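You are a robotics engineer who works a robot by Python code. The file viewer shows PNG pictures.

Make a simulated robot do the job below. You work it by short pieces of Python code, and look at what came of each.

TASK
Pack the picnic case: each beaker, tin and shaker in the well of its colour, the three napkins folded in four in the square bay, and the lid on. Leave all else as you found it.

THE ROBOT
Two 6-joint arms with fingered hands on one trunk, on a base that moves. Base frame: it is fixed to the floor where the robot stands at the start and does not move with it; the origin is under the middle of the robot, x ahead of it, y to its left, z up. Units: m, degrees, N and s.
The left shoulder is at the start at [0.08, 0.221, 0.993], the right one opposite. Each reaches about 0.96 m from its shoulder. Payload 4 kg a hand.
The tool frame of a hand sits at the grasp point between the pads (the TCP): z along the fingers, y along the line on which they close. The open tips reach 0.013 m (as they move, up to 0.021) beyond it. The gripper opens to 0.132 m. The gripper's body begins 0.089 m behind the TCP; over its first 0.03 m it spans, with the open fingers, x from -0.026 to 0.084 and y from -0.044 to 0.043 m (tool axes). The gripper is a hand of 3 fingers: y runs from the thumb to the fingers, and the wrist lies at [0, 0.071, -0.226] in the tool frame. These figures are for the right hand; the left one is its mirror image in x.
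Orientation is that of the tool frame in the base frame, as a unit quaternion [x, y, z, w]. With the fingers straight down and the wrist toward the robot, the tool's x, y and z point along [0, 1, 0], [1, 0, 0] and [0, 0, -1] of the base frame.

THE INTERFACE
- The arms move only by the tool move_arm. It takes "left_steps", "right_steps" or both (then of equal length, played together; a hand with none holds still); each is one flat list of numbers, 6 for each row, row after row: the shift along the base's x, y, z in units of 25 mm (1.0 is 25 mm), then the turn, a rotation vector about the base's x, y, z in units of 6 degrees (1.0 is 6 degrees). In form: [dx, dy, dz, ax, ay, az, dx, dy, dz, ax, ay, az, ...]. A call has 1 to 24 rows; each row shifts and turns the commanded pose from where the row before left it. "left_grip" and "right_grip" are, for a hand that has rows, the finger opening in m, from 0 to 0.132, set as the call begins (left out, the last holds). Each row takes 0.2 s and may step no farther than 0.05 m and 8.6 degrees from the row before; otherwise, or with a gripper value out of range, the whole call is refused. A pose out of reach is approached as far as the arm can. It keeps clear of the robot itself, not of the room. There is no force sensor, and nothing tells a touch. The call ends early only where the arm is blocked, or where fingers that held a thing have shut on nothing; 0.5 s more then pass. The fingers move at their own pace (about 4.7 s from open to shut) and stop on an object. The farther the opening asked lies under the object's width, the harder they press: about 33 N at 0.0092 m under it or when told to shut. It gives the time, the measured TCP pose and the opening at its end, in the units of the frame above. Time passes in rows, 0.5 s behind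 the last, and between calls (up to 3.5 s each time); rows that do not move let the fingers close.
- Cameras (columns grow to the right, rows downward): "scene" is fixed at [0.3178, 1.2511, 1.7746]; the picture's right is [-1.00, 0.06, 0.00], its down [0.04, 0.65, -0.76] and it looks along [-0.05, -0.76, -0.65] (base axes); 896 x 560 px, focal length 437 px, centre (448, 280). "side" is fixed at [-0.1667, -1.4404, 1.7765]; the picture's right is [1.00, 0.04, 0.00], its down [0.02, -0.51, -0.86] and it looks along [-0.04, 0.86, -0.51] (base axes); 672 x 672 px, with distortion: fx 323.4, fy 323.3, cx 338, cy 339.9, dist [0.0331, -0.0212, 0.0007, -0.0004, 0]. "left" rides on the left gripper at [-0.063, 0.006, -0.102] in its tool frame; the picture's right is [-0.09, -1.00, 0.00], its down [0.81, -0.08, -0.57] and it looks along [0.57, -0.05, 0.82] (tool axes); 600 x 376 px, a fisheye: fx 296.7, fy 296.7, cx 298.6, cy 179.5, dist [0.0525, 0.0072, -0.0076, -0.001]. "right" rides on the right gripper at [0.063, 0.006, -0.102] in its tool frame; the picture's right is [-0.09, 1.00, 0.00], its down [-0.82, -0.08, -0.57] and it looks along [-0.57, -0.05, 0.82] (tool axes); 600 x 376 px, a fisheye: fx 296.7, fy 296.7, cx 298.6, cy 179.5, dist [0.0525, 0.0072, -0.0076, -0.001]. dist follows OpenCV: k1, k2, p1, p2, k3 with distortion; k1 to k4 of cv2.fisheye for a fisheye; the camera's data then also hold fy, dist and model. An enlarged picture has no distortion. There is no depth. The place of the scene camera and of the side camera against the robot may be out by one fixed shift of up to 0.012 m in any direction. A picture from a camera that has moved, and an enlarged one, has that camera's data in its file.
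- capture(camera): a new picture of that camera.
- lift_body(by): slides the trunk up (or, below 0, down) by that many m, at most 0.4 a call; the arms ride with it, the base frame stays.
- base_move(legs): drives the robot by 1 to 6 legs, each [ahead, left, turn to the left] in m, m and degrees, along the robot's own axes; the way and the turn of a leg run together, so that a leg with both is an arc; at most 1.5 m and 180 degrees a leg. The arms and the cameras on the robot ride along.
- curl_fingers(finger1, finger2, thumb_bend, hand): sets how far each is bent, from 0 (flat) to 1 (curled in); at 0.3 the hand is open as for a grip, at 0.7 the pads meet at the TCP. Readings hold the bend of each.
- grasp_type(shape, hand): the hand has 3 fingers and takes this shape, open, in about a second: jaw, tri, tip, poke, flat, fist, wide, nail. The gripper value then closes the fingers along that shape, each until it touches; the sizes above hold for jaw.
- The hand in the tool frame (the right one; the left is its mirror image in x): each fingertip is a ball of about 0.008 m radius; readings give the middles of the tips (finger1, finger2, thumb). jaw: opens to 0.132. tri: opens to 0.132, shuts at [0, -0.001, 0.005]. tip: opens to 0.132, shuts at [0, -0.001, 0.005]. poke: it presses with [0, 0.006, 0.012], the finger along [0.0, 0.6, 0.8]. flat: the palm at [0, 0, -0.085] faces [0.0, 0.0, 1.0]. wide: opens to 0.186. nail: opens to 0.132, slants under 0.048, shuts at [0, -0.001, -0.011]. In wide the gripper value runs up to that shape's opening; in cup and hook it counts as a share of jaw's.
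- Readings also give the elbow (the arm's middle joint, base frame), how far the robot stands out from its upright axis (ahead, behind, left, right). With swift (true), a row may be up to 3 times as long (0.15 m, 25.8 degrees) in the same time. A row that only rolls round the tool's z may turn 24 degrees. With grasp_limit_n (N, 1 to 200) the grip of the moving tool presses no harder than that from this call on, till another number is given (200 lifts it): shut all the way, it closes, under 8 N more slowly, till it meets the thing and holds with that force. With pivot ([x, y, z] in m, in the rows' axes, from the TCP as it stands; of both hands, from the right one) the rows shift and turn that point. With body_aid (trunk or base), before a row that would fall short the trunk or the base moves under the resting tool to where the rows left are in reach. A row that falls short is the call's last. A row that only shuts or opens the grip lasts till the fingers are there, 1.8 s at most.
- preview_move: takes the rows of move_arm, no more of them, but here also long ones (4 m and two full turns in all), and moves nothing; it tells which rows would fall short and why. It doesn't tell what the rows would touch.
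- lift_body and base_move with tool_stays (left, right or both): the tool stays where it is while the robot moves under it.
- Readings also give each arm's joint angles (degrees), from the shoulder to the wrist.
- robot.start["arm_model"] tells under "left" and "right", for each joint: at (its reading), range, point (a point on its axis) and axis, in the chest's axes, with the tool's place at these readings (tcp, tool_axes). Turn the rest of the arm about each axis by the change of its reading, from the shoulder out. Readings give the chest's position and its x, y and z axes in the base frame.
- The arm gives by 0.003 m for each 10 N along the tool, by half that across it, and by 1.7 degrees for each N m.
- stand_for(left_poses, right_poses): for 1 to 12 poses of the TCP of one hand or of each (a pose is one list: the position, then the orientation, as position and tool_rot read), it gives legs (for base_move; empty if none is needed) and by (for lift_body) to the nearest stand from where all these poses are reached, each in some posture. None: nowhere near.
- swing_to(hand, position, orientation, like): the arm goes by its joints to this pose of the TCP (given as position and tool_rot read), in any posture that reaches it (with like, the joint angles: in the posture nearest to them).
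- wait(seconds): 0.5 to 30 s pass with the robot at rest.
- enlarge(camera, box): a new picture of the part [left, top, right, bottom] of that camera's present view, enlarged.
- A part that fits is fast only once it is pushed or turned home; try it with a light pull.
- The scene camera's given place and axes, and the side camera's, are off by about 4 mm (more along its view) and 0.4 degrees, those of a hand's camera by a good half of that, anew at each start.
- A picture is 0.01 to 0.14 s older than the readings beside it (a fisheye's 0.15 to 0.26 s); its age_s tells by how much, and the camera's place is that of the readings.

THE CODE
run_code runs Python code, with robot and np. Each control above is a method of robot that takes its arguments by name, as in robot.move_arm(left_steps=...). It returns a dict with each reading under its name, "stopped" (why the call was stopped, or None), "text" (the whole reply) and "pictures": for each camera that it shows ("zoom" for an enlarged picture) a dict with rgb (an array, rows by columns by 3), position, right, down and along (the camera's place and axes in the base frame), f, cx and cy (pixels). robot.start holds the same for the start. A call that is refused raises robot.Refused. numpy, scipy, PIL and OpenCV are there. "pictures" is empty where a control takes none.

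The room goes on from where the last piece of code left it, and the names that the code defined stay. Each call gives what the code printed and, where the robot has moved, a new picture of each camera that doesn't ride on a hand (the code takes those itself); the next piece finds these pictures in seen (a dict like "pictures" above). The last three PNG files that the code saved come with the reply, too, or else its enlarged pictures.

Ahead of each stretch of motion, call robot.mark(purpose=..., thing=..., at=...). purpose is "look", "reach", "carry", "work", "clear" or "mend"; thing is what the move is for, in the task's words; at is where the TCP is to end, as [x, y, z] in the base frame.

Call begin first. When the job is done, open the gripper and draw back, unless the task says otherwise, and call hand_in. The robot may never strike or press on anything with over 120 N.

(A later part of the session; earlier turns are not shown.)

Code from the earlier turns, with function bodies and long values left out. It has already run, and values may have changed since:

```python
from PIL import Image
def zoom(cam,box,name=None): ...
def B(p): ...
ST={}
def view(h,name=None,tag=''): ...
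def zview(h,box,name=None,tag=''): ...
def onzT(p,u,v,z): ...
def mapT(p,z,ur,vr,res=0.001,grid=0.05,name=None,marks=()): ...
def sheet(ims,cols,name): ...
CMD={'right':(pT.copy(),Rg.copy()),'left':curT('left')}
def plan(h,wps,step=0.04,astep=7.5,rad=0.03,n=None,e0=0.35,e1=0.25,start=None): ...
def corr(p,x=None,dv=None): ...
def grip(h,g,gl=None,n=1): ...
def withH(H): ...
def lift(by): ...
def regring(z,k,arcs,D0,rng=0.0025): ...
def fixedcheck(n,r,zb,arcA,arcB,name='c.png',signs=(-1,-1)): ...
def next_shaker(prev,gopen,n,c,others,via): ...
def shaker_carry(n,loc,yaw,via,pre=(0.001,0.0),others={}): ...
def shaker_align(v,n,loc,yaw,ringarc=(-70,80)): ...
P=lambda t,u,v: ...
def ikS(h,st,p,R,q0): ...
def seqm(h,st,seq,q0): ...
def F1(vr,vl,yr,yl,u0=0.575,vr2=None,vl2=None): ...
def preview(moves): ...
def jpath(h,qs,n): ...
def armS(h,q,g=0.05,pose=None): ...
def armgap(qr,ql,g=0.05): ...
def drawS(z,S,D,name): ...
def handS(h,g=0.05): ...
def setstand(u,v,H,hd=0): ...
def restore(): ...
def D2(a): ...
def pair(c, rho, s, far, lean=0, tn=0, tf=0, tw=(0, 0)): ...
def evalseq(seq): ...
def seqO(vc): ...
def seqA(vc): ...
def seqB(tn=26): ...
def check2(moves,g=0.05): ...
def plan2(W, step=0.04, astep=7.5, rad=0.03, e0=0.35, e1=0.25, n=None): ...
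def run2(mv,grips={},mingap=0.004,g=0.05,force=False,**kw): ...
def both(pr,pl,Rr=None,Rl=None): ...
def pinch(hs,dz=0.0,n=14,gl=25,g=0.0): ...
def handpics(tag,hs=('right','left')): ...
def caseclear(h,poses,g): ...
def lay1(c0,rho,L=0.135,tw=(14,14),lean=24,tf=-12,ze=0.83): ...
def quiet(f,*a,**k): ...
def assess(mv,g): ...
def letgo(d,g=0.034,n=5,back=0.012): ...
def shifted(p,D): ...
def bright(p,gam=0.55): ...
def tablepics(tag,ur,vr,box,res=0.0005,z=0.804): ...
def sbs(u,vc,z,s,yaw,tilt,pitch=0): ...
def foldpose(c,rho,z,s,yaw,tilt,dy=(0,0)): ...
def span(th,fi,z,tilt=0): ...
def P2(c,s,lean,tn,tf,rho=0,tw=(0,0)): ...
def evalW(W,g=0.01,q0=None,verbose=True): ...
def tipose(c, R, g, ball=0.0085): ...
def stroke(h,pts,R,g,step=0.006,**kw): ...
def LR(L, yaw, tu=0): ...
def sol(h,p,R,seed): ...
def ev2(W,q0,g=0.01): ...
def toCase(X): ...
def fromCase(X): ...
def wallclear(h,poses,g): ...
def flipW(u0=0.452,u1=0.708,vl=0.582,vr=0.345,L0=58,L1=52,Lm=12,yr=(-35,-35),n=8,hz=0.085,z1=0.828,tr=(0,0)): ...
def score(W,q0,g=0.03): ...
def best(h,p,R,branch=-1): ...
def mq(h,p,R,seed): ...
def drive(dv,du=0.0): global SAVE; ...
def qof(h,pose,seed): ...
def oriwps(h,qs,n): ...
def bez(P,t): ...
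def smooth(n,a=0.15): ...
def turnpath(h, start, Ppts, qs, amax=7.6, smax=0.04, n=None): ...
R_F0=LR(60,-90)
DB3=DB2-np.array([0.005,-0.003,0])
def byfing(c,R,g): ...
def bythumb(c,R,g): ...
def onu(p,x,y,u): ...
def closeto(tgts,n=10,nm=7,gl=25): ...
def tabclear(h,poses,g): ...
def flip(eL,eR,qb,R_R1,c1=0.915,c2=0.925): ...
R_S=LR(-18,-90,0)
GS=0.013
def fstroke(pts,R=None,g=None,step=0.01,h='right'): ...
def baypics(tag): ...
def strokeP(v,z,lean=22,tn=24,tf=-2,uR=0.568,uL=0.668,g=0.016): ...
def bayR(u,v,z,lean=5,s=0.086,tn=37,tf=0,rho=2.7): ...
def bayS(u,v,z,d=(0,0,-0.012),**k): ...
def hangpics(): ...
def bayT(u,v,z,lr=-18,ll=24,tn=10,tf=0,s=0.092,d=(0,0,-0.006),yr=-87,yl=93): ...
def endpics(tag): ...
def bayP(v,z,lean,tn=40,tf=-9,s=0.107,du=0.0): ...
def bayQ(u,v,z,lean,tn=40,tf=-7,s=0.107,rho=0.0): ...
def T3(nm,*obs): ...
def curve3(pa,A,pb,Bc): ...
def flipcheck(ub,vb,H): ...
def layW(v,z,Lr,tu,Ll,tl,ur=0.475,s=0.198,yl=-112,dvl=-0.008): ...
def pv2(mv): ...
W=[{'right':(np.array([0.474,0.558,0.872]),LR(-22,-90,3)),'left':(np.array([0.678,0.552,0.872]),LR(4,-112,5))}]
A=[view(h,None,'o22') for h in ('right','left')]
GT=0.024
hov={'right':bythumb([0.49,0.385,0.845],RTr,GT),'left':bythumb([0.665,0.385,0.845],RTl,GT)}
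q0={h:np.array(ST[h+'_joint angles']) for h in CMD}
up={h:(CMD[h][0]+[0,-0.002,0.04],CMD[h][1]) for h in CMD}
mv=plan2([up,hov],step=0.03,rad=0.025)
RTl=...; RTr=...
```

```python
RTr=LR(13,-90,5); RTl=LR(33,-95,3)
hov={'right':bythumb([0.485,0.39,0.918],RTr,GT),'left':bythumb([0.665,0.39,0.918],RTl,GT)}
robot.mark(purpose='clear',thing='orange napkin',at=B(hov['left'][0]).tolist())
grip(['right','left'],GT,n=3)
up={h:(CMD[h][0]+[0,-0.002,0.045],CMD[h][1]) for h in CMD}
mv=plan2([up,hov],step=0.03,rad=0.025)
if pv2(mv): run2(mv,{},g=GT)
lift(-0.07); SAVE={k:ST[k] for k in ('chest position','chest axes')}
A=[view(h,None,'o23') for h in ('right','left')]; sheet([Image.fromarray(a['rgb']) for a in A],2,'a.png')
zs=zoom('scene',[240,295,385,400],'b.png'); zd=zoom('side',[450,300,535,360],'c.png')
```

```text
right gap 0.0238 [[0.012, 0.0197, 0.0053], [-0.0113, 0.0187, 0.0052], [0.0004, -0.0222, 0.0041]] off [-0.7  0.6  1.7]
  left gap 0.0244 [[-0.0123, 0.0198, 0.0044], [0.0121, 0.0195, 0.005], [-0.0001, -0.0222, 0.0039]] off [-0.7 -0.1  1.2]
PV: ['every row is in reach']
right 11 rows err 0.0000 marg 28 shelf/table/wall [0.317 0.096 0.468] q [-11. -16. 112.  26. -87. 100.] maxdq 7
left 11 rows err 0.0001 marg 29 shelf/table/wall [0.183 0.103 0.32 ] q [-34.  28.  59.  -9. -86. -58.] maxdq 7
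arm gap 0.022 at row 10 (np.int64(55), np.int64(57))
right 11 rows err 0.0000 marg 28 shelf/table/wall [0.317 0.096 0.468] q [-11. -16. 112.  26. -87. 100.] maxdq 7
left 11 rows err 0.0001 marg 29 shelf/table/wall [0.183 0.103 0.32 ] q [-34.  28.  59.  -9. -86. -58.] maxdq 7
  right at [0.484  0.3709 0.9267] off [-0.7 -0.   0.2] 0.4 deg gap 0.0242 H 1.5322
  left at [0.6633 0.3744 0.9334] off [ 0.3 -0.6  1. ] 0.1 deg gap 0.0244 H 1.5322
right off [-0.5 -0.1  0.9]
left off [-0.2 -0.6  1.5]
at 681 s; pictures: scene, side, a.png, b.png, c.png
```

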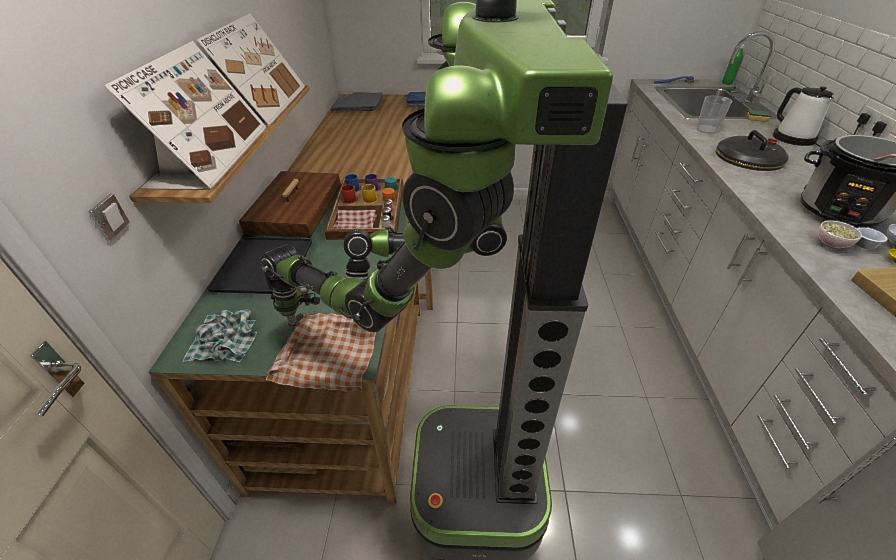

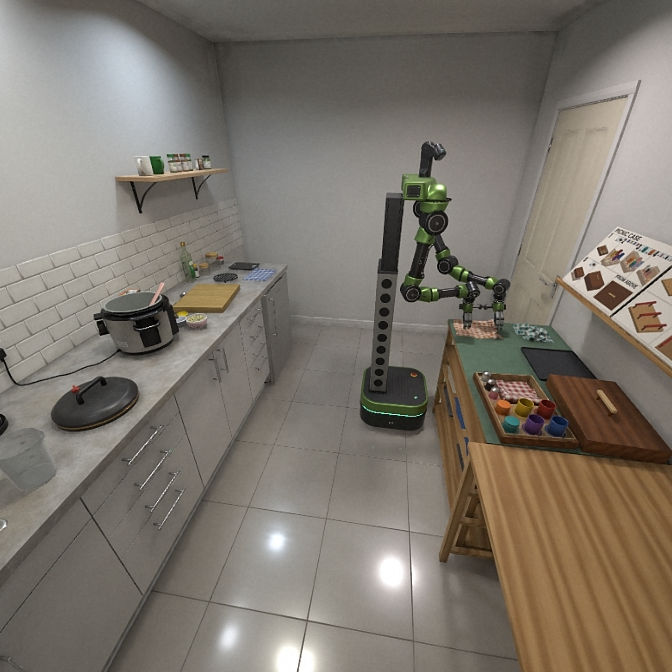

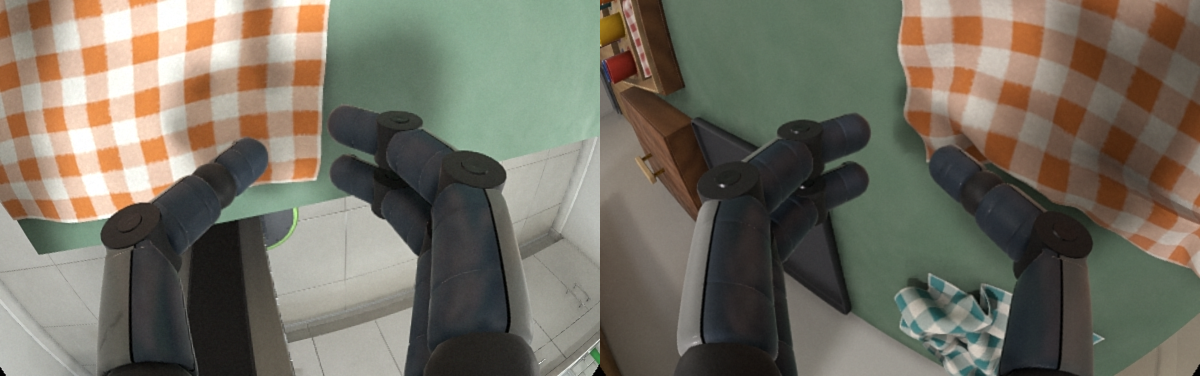

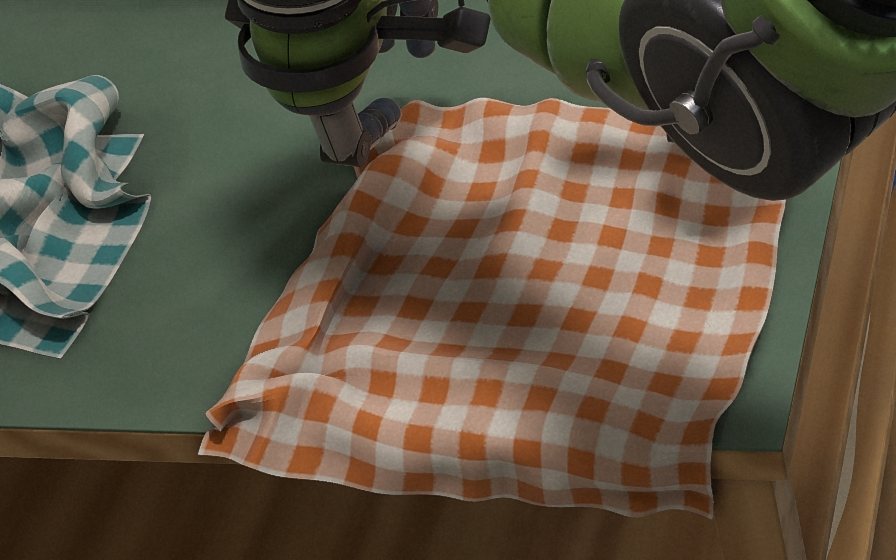

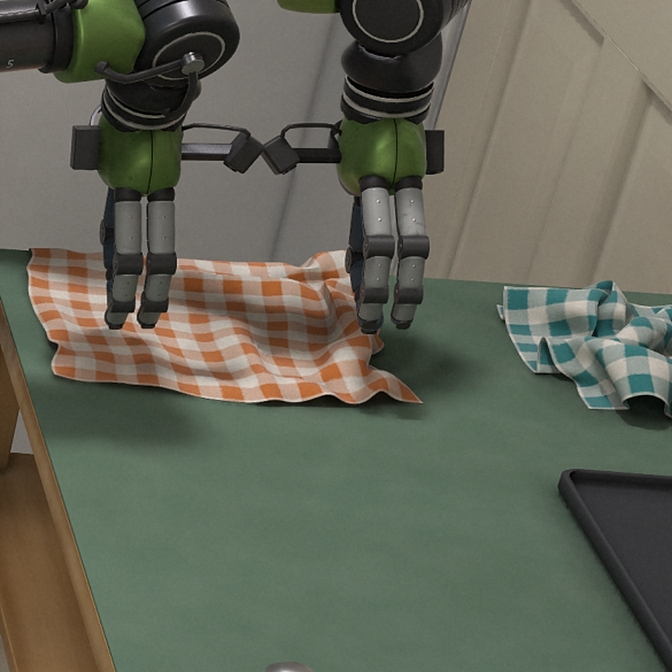

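```python
zsc=shifted(zs,DB3)
m=mapT(zsc,0.803,(0.40,0.80),(0.28,0.64),res=0.0005,grid=0.05,name='a.png')
m=mapT(corr(A[0]),0.803,(0.40,0.62),(0.28,0.64),res=0.0005,grid=0.05,name='b.png')
zs3=zoom('scene',[255,345,305,390],'c.png')
```

```text
at 681 s; pictures: a.png, b.png, c.png
```

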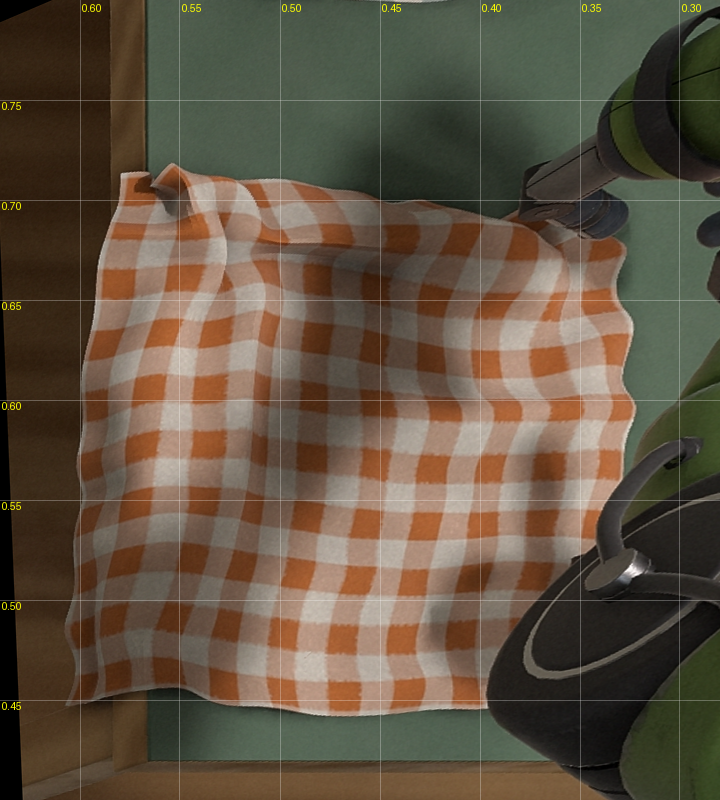

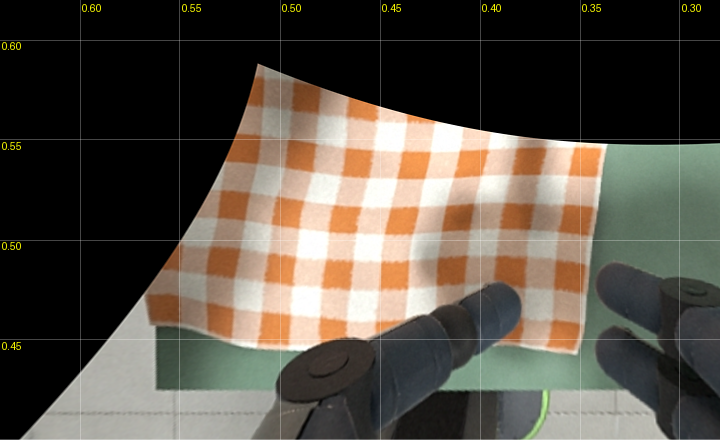

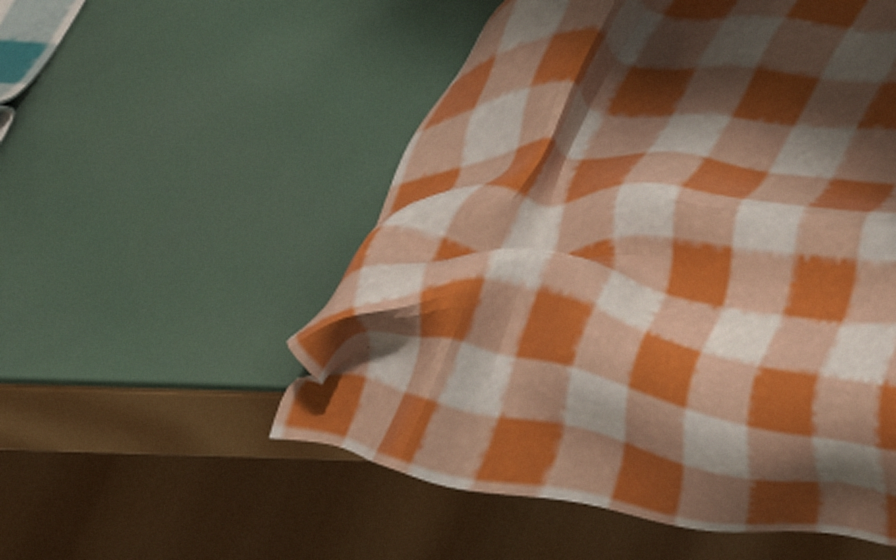

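```python
a={'right':np.array([0.48,0.39,0.8087]),'left':np.array([0.673,0.395,0.8087])}; dd={'right':np.array([0,-0.054,0]),'left':np.array([0.004,-0.03,0])}
RT_={'right':RTr,'left':RTl}
robot.mark(purpose='work',thing='orange napkin, draw it back from the table end',at=B(bythumb(a['right']+dd['right'],RTr,GT)[0]).tolist())
W=[{h:bythumb(a[h]+[0,0.001,0.02],RT_[h],GT) for h in a},{h:bythumb(a[h],RT_[h],GT) for h in a}]
mv=plan2(W,step=0.015,rad=0.005)
for h in a: mv[h]+=[bythumb(a[h]+dd[h]*t,RT_[h],GT) for t in (0.08,0.24,0.42,0.6,0.78,0.92,1.0)]
if pv2(mv): run2(mv,{},g=GT,force=True)
print(ST['right_fingertips'],ST['left_fingertips'])
A=[view(h,None,'o24') for h in ('right','left')]; sheet([Image.fromarray(a_['rgb']) for a_ in A],2,'c.png')
zs=zoom('scene',[240,295,385,400],'b.png'); m=mapT(shifted(zs,DB3),0.803,(0.40,0.80),(0.28,0.64),res=0.0005,grid=0.05,name='a.png')
```

```text
PV: ['every row is in reach']
right 12 rows err 0.0001 marg 29 shelf/table/wall [0.334 0.086 0.47 ] q [  1. -17. 107.  27. -86.  87.] maxdq 2
left 12 rows err 0.0001 marg 30 shelf/table/wall [0.188 0.076 0.307] q [-36.  36.  37.  -9. -73. -55.] maxdq 3
arm gap 0.026 at row 0 (np.int64(55), np.int64(57))
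right 12 rows err 0.0001 marg 29 shelf/table/wall [0.334 0.086 0.47 ] q [  1. -17. 107.  27. -86.  87.] maxdq 2
left 12 rows err 0.0001 marg 30 shelf/table/wall [0.188 0.076 0.307] q [-36.  36.  37.  -9. -73. -55.] maxdq 3
  right at [0.4789 0.3183 0.8196] off [-0.8  1.4  2.4] 0.4 deg gap 0.0242 H 1.4624
  left at [0.675  0.3506 0.8249] off [-0.1  0.6  1.8] 0.3 deg gap 0.0253 H 1.4624
[[0.012, 0.0197, 0.0053], [-0.0124, 0.0192, 0.0053], [0.0002, -0.0208, 0.0036]] [[-0.0123, 0.0198, 0.0044], [0.0121, 0.0195, 0.005], [0.0001, -0.0211, 0.0036]]
at 684 s; pictures: scene, side, c.png, b.png, a.png
```

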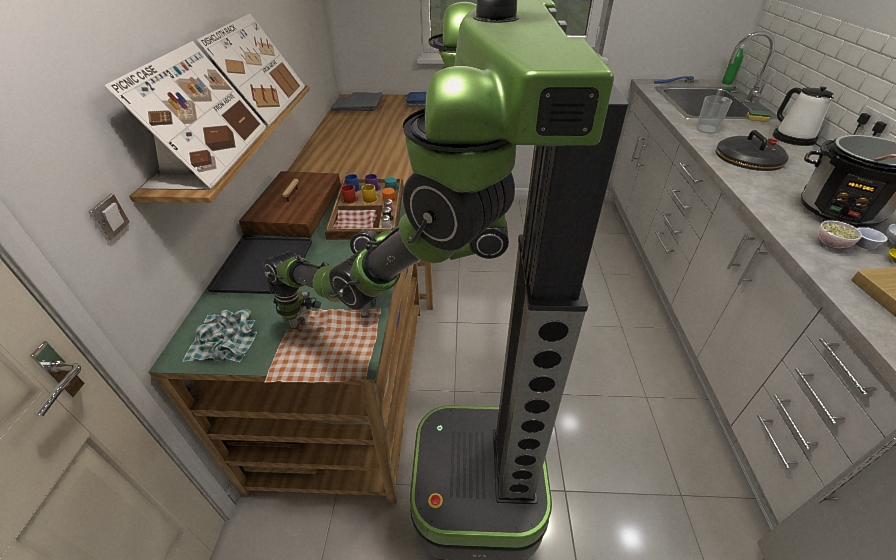

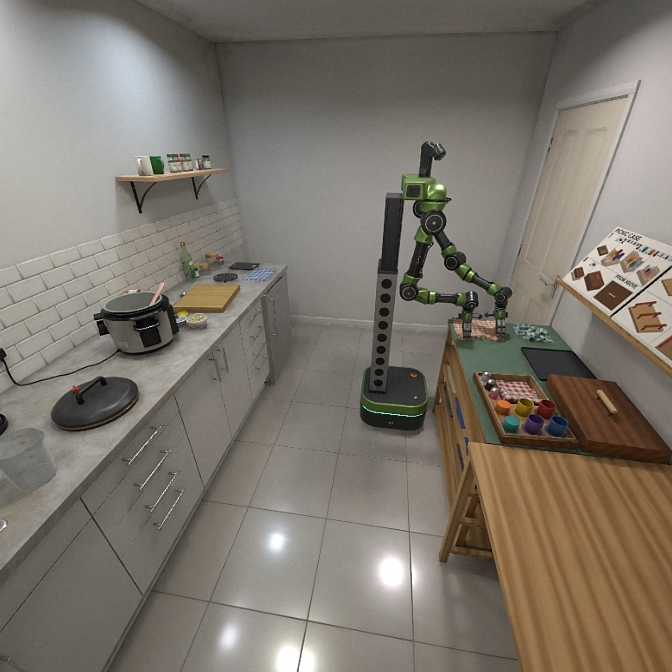

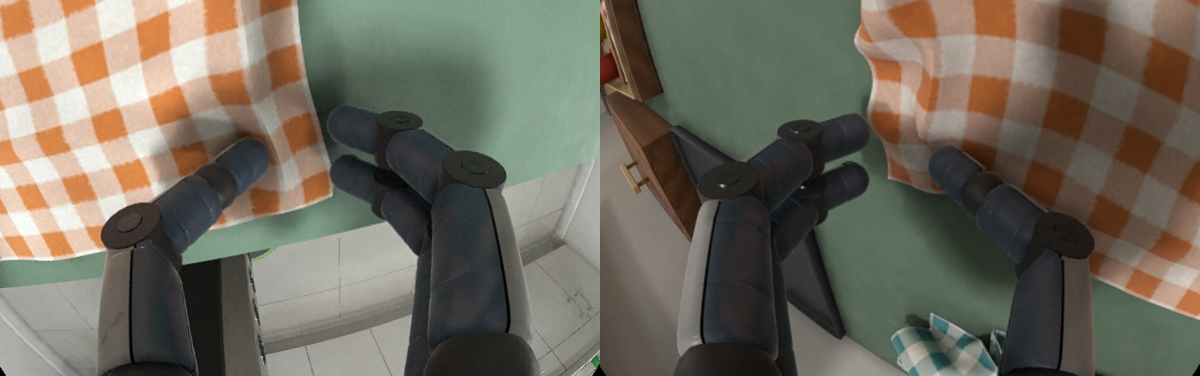

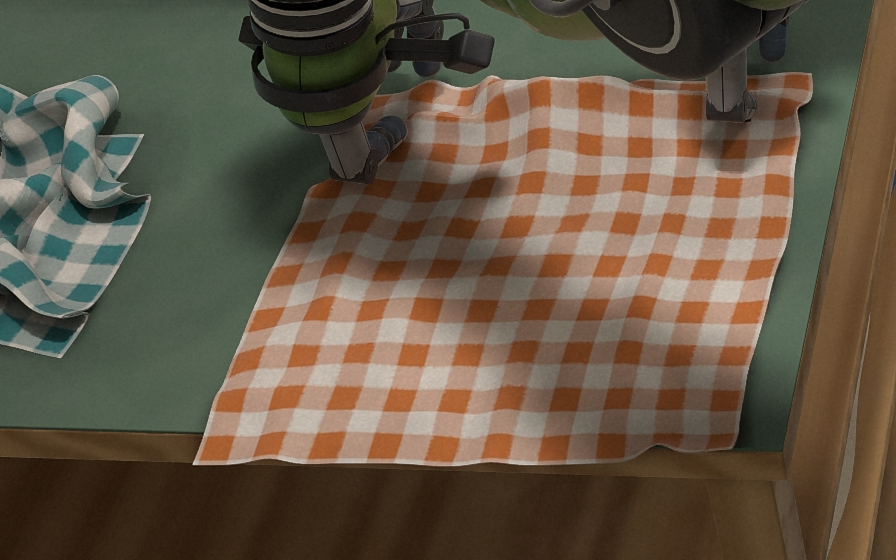

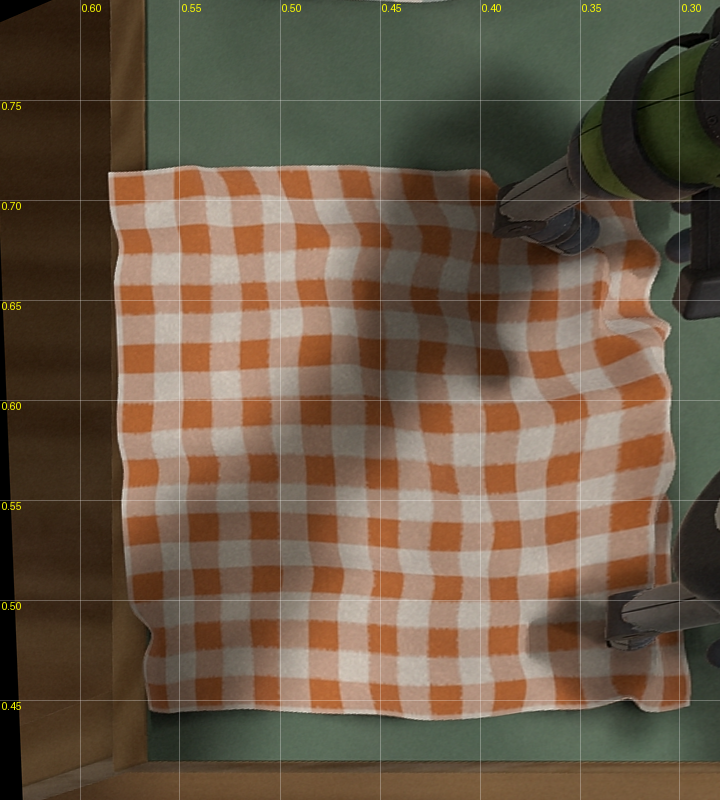

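```python
def yl(R):
    return [round(float(x),2) for x in R[:,1]],[round(float(x),2) for x in R[:,2]]
for n in ('R_S','R_P','R_N','R_T','R_F0','R_F1','R_R1'): print(n,yl(globals()[n]))
aL=bythumb([0.462,0.625,0.80],R_F0,0.04); aR=byfing([0.52,0.53,0.84],R_S,GS)
W=[{h:(CMD[h][0]+[0,0.005,0.035],CMD[h][1]) for h in CMD},
   {'right':(np.array([0.49,0.38,0.87]),LR(5,-90,8)),'left':(np.array([0.60,0.57,0.88]),LR(48,-92,2))},
   {'right':aR,'left':aL}]
mv=plan2(W,step=0.04,rad=[0.02,0.08,0.02]); gp,Q=check2(mv,0.04); pv2(mv); print(tabclear('left',mv['left'],0.04))
```

```text
R_S ([0.0, -0.95, -0.31], [0.0, 0.31, -0.95])
R_P ([0.0, 0.57, -0.82], [0.26, -0.79, -0.55])
R_N ([0.0, -0.57, 0.82], [0.79, -0.5, -0.35])
R_T ([0.0, -0.93, 0.37], [0.09, -0.37, -0.92])
R_F0 ([0.0, -0.5, 0.87], [0.0, -0.87, -0.5])
R_F1 ([0.0, 0.72, -0.69], [0.37, -0.64, -0.67])
R_R1 ([-0.17, -0.98, 0.0], [0.1, -0.02, -0.99])
right 13 rows err 0.0000 marg 25 shelf/table/wall [0.29  0.103 0.423] q [-18.  -5.  94.  57. -74.  99.] maxdq 5
left 13 rows err 0.0001 marg 25 shelf/table/wall [0.182 0.094 0.307] q [   6.  -14.   96.   20.  -84. -100.] maxdq 12
arm gap 0.023 at row 10 (np.int64(34), np.int64(1))
PV: ['every row is in reach']
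[0.011, 0.029, 0.032, 0.035, 0.038, 0.04, 0.039, 0.036, 0.036, 0.037, 0.04, 0.044, 0.046]
at 684 s; pictures: scene, side
```

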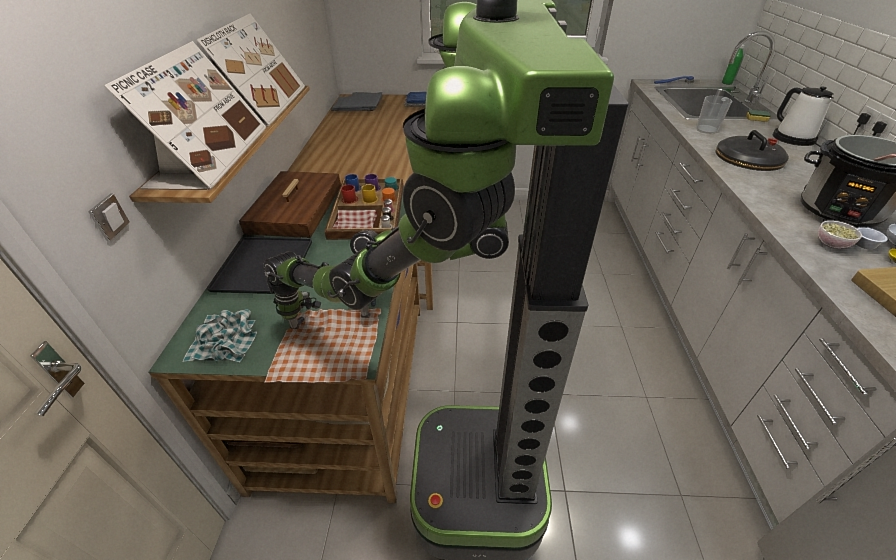

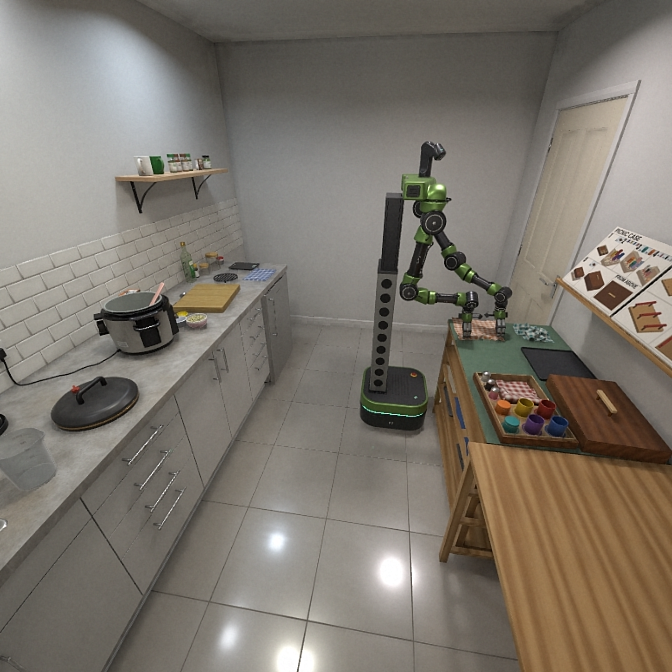

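```python
aR=byfing([0.53,0.515,0.838],R_S,GS); W[-1]['right']=aR
mv=plan2(W,step=0.04,rad=[0.02,0.08,0.02])
robot.mark(purpose='reach',thing='orange napkin, near corner',at=B(aL[0]).tolist())
run2(mv,{'left':0.04,'right':GS},g=0.04)
A=[view(h,None,'o25') for h in ('right','left')]; sheet([Image.fromarray(a_['rgb']) for a_ in A],2,'c.png')
zl=zview('left',[130,20,390,280],'a.png','o25')
zs=zoom('scene',[250,300,395,400],'b.png')
```

```text
right 13 rows err 0.0000 marg 25 shelf/table/wall [0.28  0.103 0.413] q [-15.  -5.  93.  57. -76.  97.] maxdq 6
left 13 rows err 0.0001 marg 25 shelf/table/wall [0.182 0.093 0.307] q [   6.  -14.   96.   20.  -84. -100.] maxdq 12
arm gap 0.036 at row 10 (np.int64(34), np.int64(0))
right 13 rows err 0.0000 marg 25 shelf/table/wall [0.28  0.103 0.413] q [-15.  -5.  93.  57. -76.  97.] maxdq 6
left 13 rows err 0.0001 marg 25 shelf/table/wall [0.182 0.093 0.307] q [   6.  -14.   96.   20.  -84. -100.] maxdq 12
  right at [0.5296 0.5283 0.8475] off [-0.4  0.5  0.1] 0.4 deg gap 0.0132 H 1.4624
  left at [0.4619 0.6148 0.8277] off [-0.1  0.6  1. ] 0.1 deg gap 0.0396 H 1.4624
at 688 s; pictures: scene, side, c.png, a.png, b.png
```

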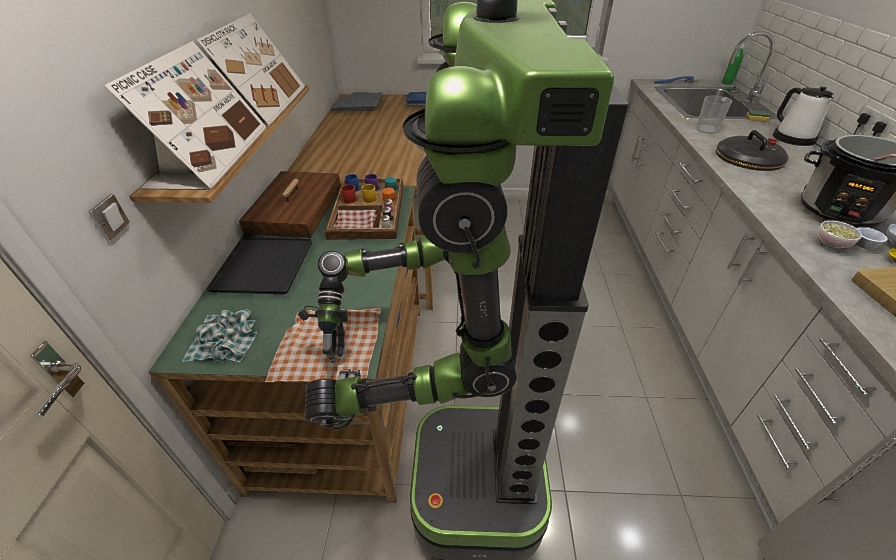

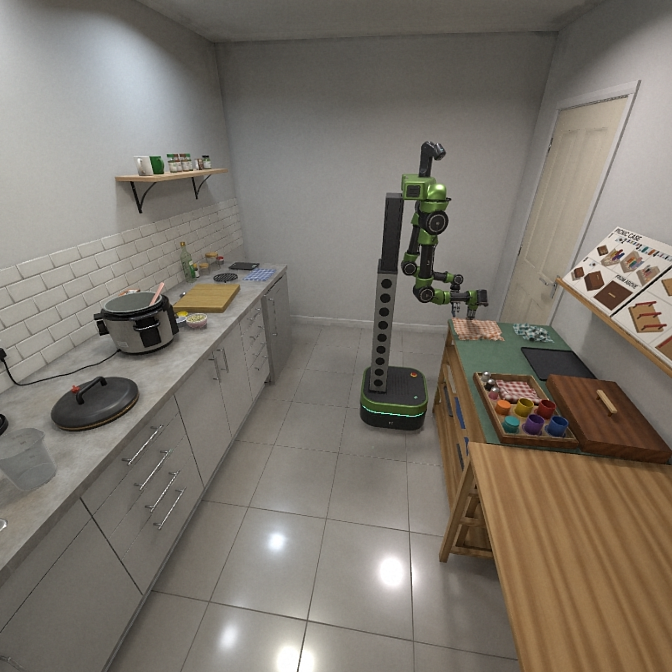

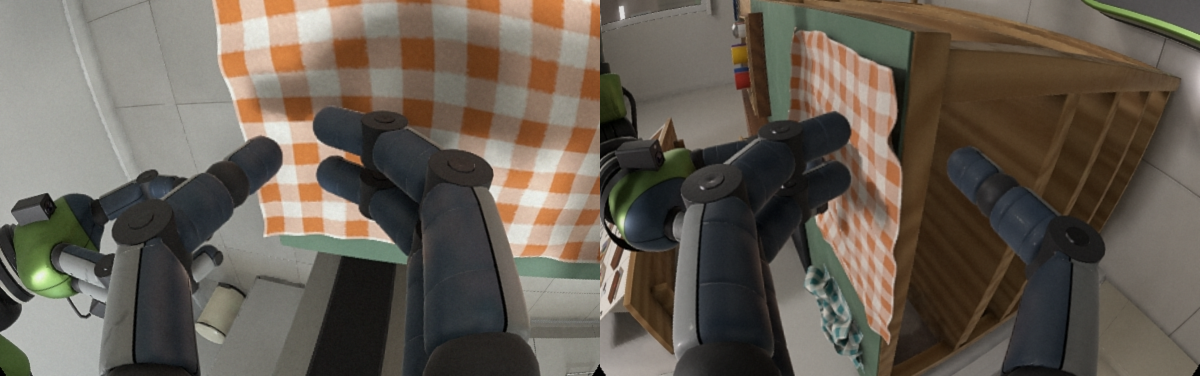

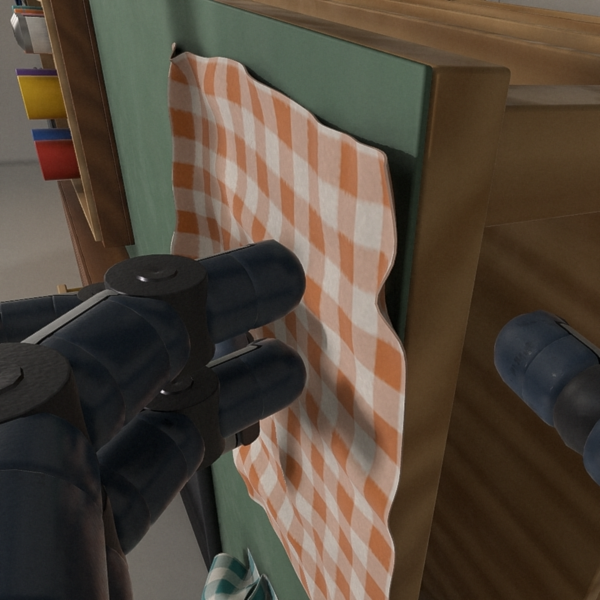

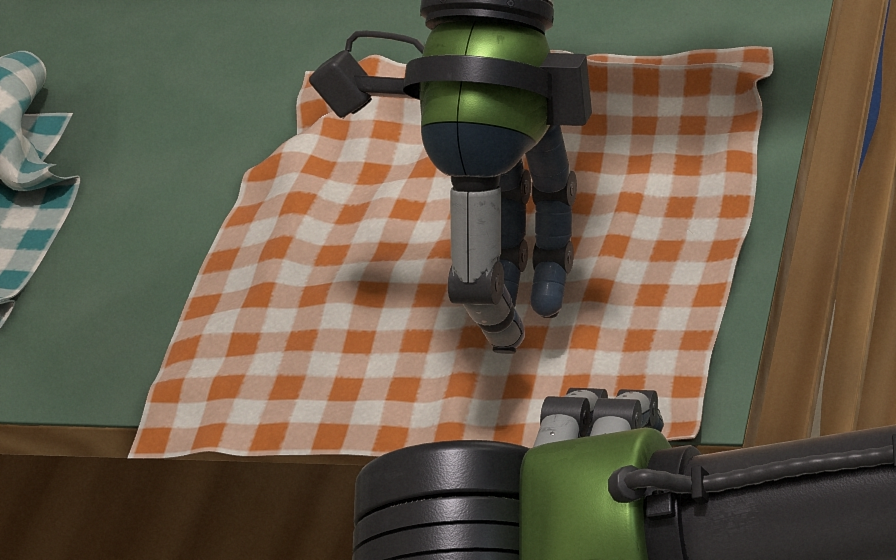

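```python
zr=zview('right',[230,170,320,260],'a.png','o25')
rc=corr(A[0]); zlc=corr(zl); zsc=shifted(zs,DB3)
T3('corner',(rc,264,236),(zlc,386,152))
print('tablecorner L',onzT(zlc,431,67,0.80),'R',onzT(rc,280,246,0.80))
T3('tablecorner',(rc,280,246),(zlc,431,67))
T3('corner s',(zsc,700,438),(zlc,386,152))
print('edge by right cam on z=.805',[onzT(rc,*p,0.805).round(3).tolist() for p in ((264,236),(256,190),(243,135),(230,90),(218,60),(213,0))])
print('far corner',onzT(zsc,128,458,0.802))
```

```text
corner [0.4361 0.5765 0.8103] [0.0024, 0.0024]
tablecorner L [0.4164 0.5732 0.8   ] R [0.4183 0.5713 0.8   ]
tablecorner [0.4167 0.5718 0.7989] [0.0002, 0.0002]
corner s [0.4392 0.5633 0.8045] [0.0012, 0.0012]
edge by right cam on z=.805 [[0.433, 0.58, 0.805], [0.478, 0.578, 0.805], [0.518, 0.578, 0.805], [0.546, 0.581, 0.805], [0.564, 0.584, 0.805], [0.595, 0.58, 0.805]]
far corner [0.7126 0.5843 0.802 ]
at 688 s; pictures: a.png
```

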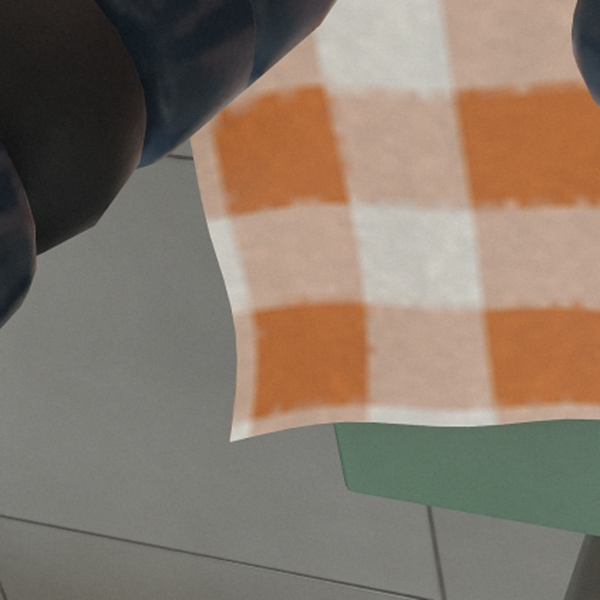

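```python
print('table end',[onzT(zlc,*p,0.80).round(3).tolist() for p in ((431,67),(420,190),(409,320))],[onzT(corr(A[1]),*p,0.80).round(3).tolist() for p in ((281,350),(278,374))])
VE=0.571
a0=np.array([0.517,0.536,0.8087]); a1=a0+[0.001,0.0145,0]
mv={'right':plan('right',[byfing(a0+[0,0,0.012],R_S,GS),byfing(a0,R_S,GS)],step=0.014,rad=0.004)+[byfing(a0+(a1-a0)*t,R_S,GS) for t in (0.2,0.5,0.8,1.0)]+[byfing(a1+[0,0,z],R_S,GS) for z in (0.002,0.012,0.026)]}
robot.mark(purpose='work',thing='orange napkin, edge out over the table end',at=B(mv['right'][-1][0]).tolist())
run2(mv,{},g=0.04,force=True)
A=[view(h,None,'o26') for h in ('right','left')]; sheet([Image.fromarray(a_['rgb']) for a_ in A],2,'c.png')
zl=zview('left',[130,20,390,280],'a.png','o26')
zs=zoom('scene',[250,300,395,400],'b.png')
```

```text
table end [[0.416, 0.573, 0.8], [0.445, 0.574, 0.8], [0.482, 0.576, 0.8]] [[0.753, 0.578, 0.8], [0.848, 0.579, 0.8]]
right 13 rows err 0.0001 marg 39 shelf/table/wall [0.283 0.084 0.415] q [-21.  -5.  93.  57. -71. 100.] maxdq 3
arm gap 0.022 at row 9 (np.int64(38), np.int64(3))
right 13 rows err 0.0001 marg 39 shelf/table/wall [0.283 0.084 0.415] q [-21.  -5.  93.  57. -71. 100.] maxdq 3
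  right at [0.5173 0.5641 0.8444] off [-0.7  0.8  0.3] 0.4 deg gap 0.0132 H 1.4624
at 691 s; pictures: scene, side, c.png, a.png, b.png
```

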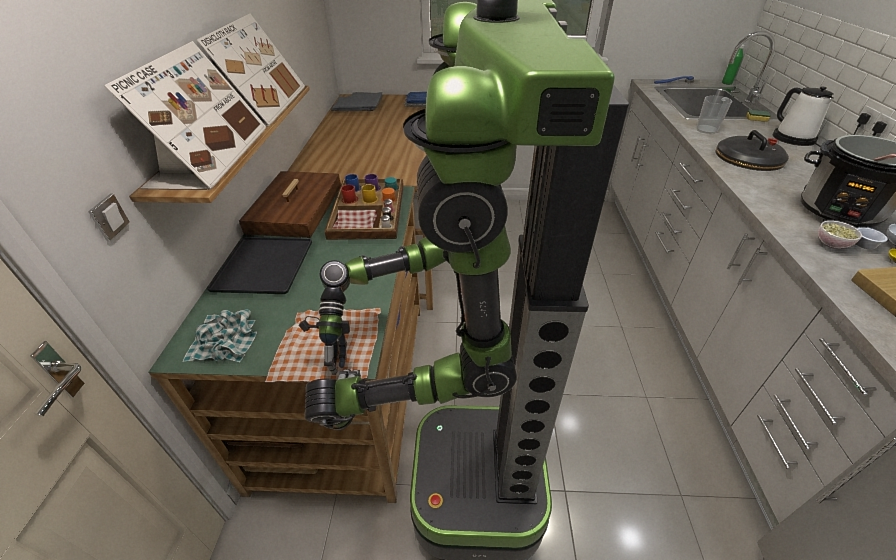

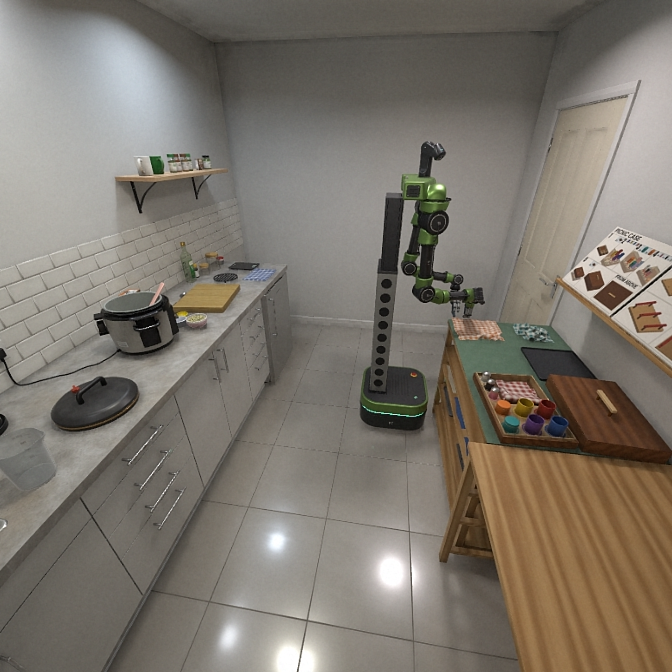

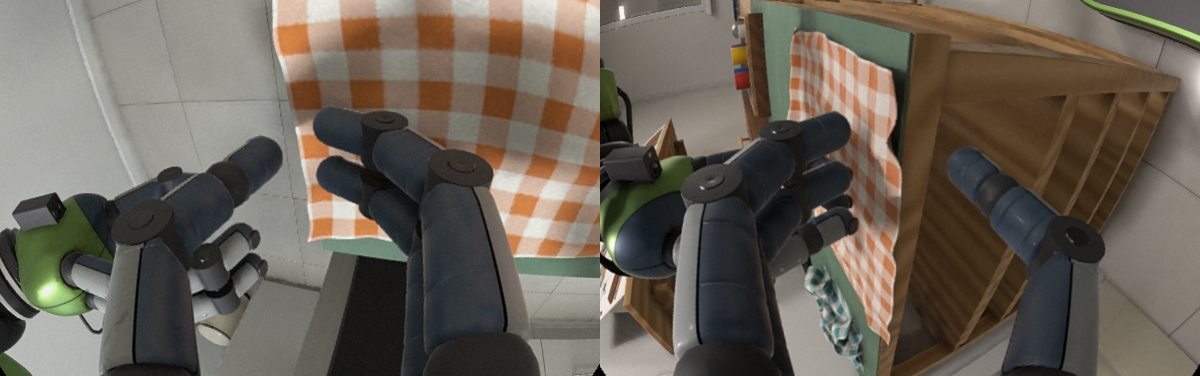

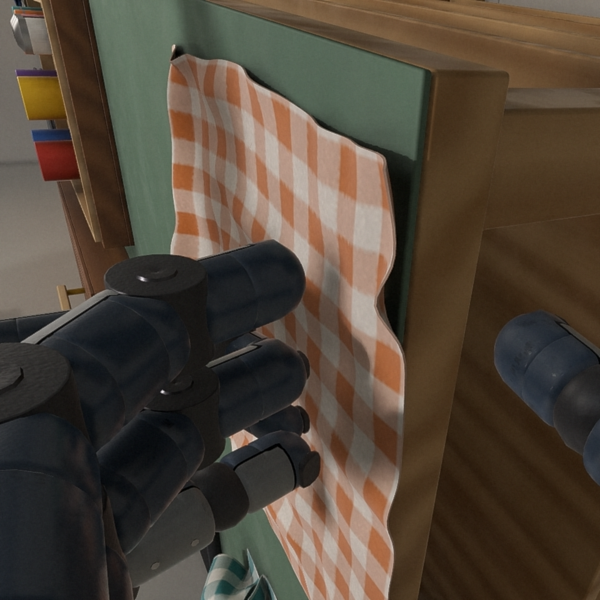

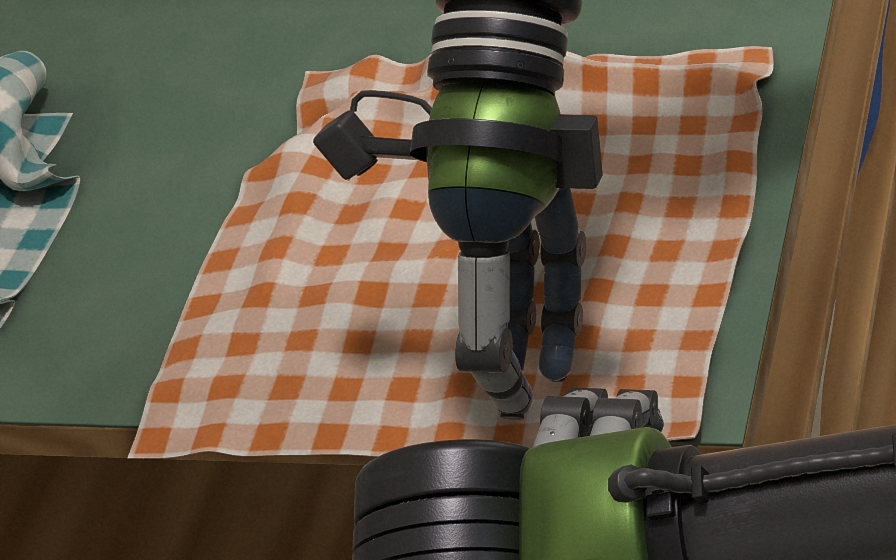

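```python
a0=np.array([0.517,0.537,0.8068]); a1=a0+[0.001,0.015,0]
mv={'right':plan('right',[byfing(a0+[0,0,0.012],R_S,GS),byfing(a0,R_S,GS)],step=0.014,rad=0.004)+[byfing(a0+(a1-a0)*t,R_S,GS) for t in (0,0.2,0.5,0.8,1.0)]}
robot.mark(purpose='mend',thing='orange napkin, edge out over the table end',at=B(mv['right'][-1][0]).tolist())
run2(mv,{},g=0.04,force=True); print(ST['right_fingertips'])
A=[view(h,None,'o27') for h in ('right','left')]; sheet([Image.fromarray(a_['rgb']) for a_ in A],2,'c.png')
zl=zview('left',[130,20,390,280],'a.png','o27')
zs=zoom('scene',[250,300,395,400],'b.png')
```

```text
right 10 rows err 0.0001 marg 44 shelf/table/wall [0.295 0.083 0.425] q [-21.  -4.  87.  58. -68.  96.] maxdq 2
arm gap 0.021 at row 9 (np.int64(38), np.int64(3))
right 10 rows err 0.0001 marg 44 shelf/table/wall [0.295 0.083 0.425] q [-21.  -4.  87.  58. -68.  96.] maxdq 2
  right at [0.5183 0.5641 0.8186] off [ 0.3 -0.7  2.4] 0.3 deg gap 0.013 H 1.4624
[[0.0126, 0.0148, 0.005], [-0.0115, 0.0149, 0.0051], [-0.0003, -0.0166, 0.0037]]
at 693 s; pictures: scene, side, c.png, a.png, b.png
```

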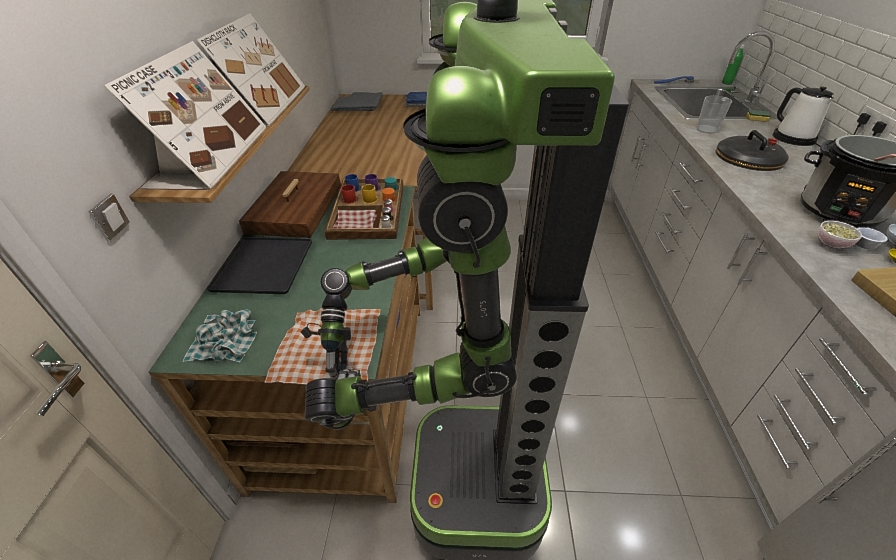

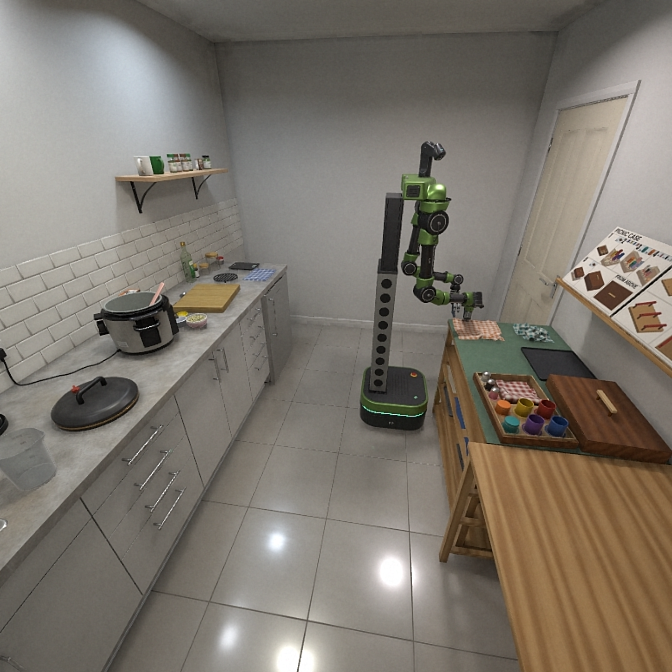

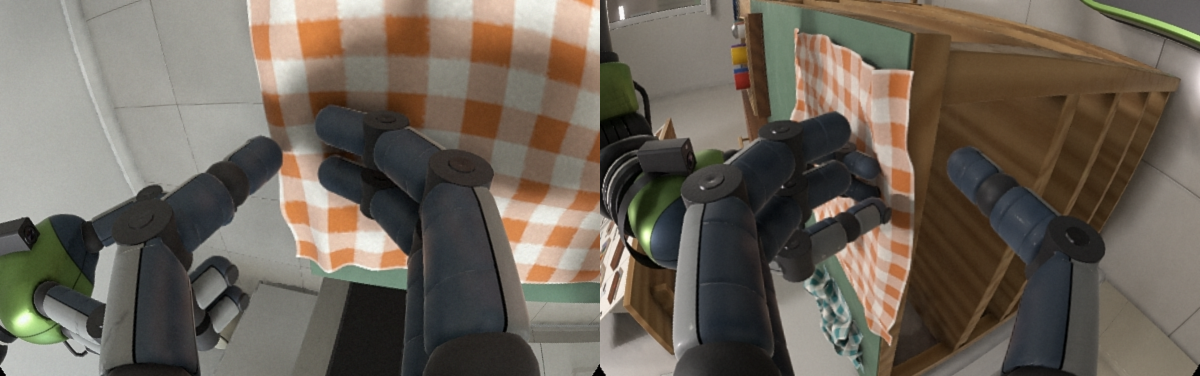

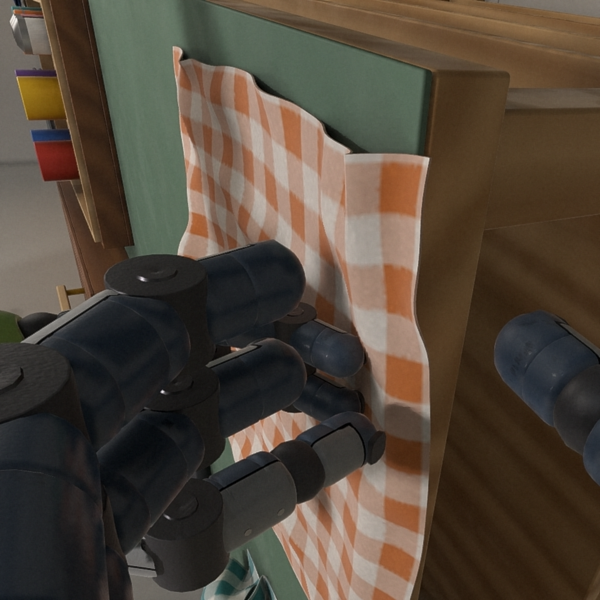

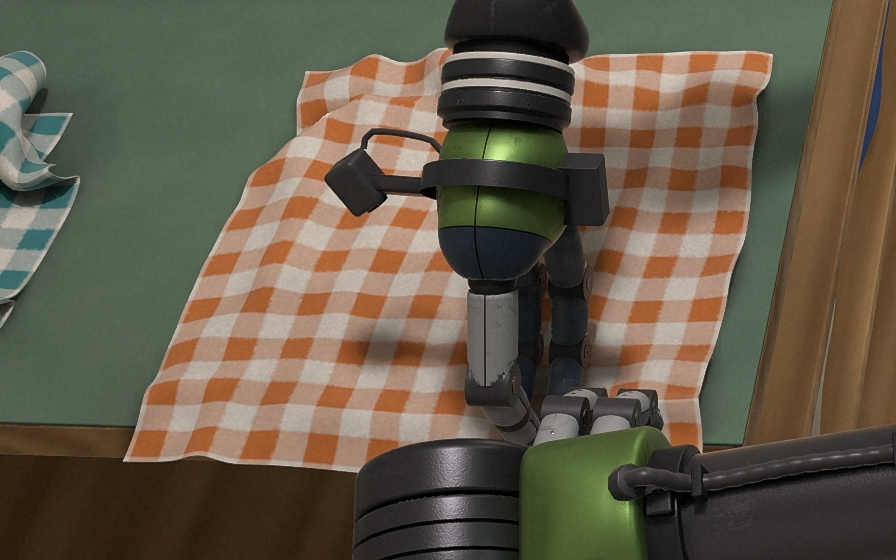

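```python
rc=corr(A[0]); zlc=corr(zl); zsc=shifted(zs,DB3)
cn=T3('corner',(rc,296,257),(zlc,429,156))
print('edge R',[onzT(rc,*p,0.802).round(3).tolist() for p in ((296,257),(281,200),(268,135),(256,60),(248,0))])
print('scene edge',[onzT(zsc,*p,0.802).round(3).tolist() for p in ((123,461),(200,459),(280,466),(355,472),(60,424),(720,444))])
CN0=np.array([cn[0]+0.015,VE+0.0125,0.798])
def clampW(C,R,by,g=0.04): return [by(C+[0,0.012,-0.02],R,g),by(C+[0,0,-0.019],R,g),by(C,R,g)]
Wl=clampW(CN0,R_F0,bythumb)
pR=np.array([0.53,0.40,0.88])
mv={'left':plan('left',Wl,step=0.018,rad=0.008),'right':plan('right',[(CMD['right'][0]+[0,0,0.025],R_S),(pR,LR(-18,-90,6))],step=0.035,rad=0.015)}
gp,Q=check2(mv,0.04); print(tabclear('left',mv['left'],0.04)); pv2({h:(v+[v[-1]]*20)[:max(len(x) for x in mv.values())] for h,v in mv.items()})
```

```text
corner [0.4356 0.5802 0.8014] [0.0011, 0.0011]
edge R [[0.438, 0.58, 0.802], [0.484, 0.584, 0.802], [0.522, 0.585, 0.802], [0.557, 0.585, 0.802], [0.581, 0.584, 0.802]]
scene edge [[0.714, 0.586, 0.802], [0.678, 0.584, 0.802], [0.638, 0.586, 0.802], [0.602, 0.588, 0.802], [0.753, 0.566, 0.802], [0.431, 0.565, 0.802]]
right 8 rows err 0.0000 marg 22 shelf/table/wall [0.293 0.098 0.425] q [  7. -10. 104.  58. -93.  86.] maxdq 6
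left 8 rows err 0.0000 marg 32 shelf/table/wall [0.529 0.08  0.516] q [ -2. -16.  97.  20. -81. -92.] maxdq 3
arm gap 0.023 at row 0 (np.int64(37), np.int64(6))
[0.036, 0.026, 0.011, 0.001, 0.001, 0.001]
PV: ['every row is in reach']
at 693 s; pictures: scene, side
```

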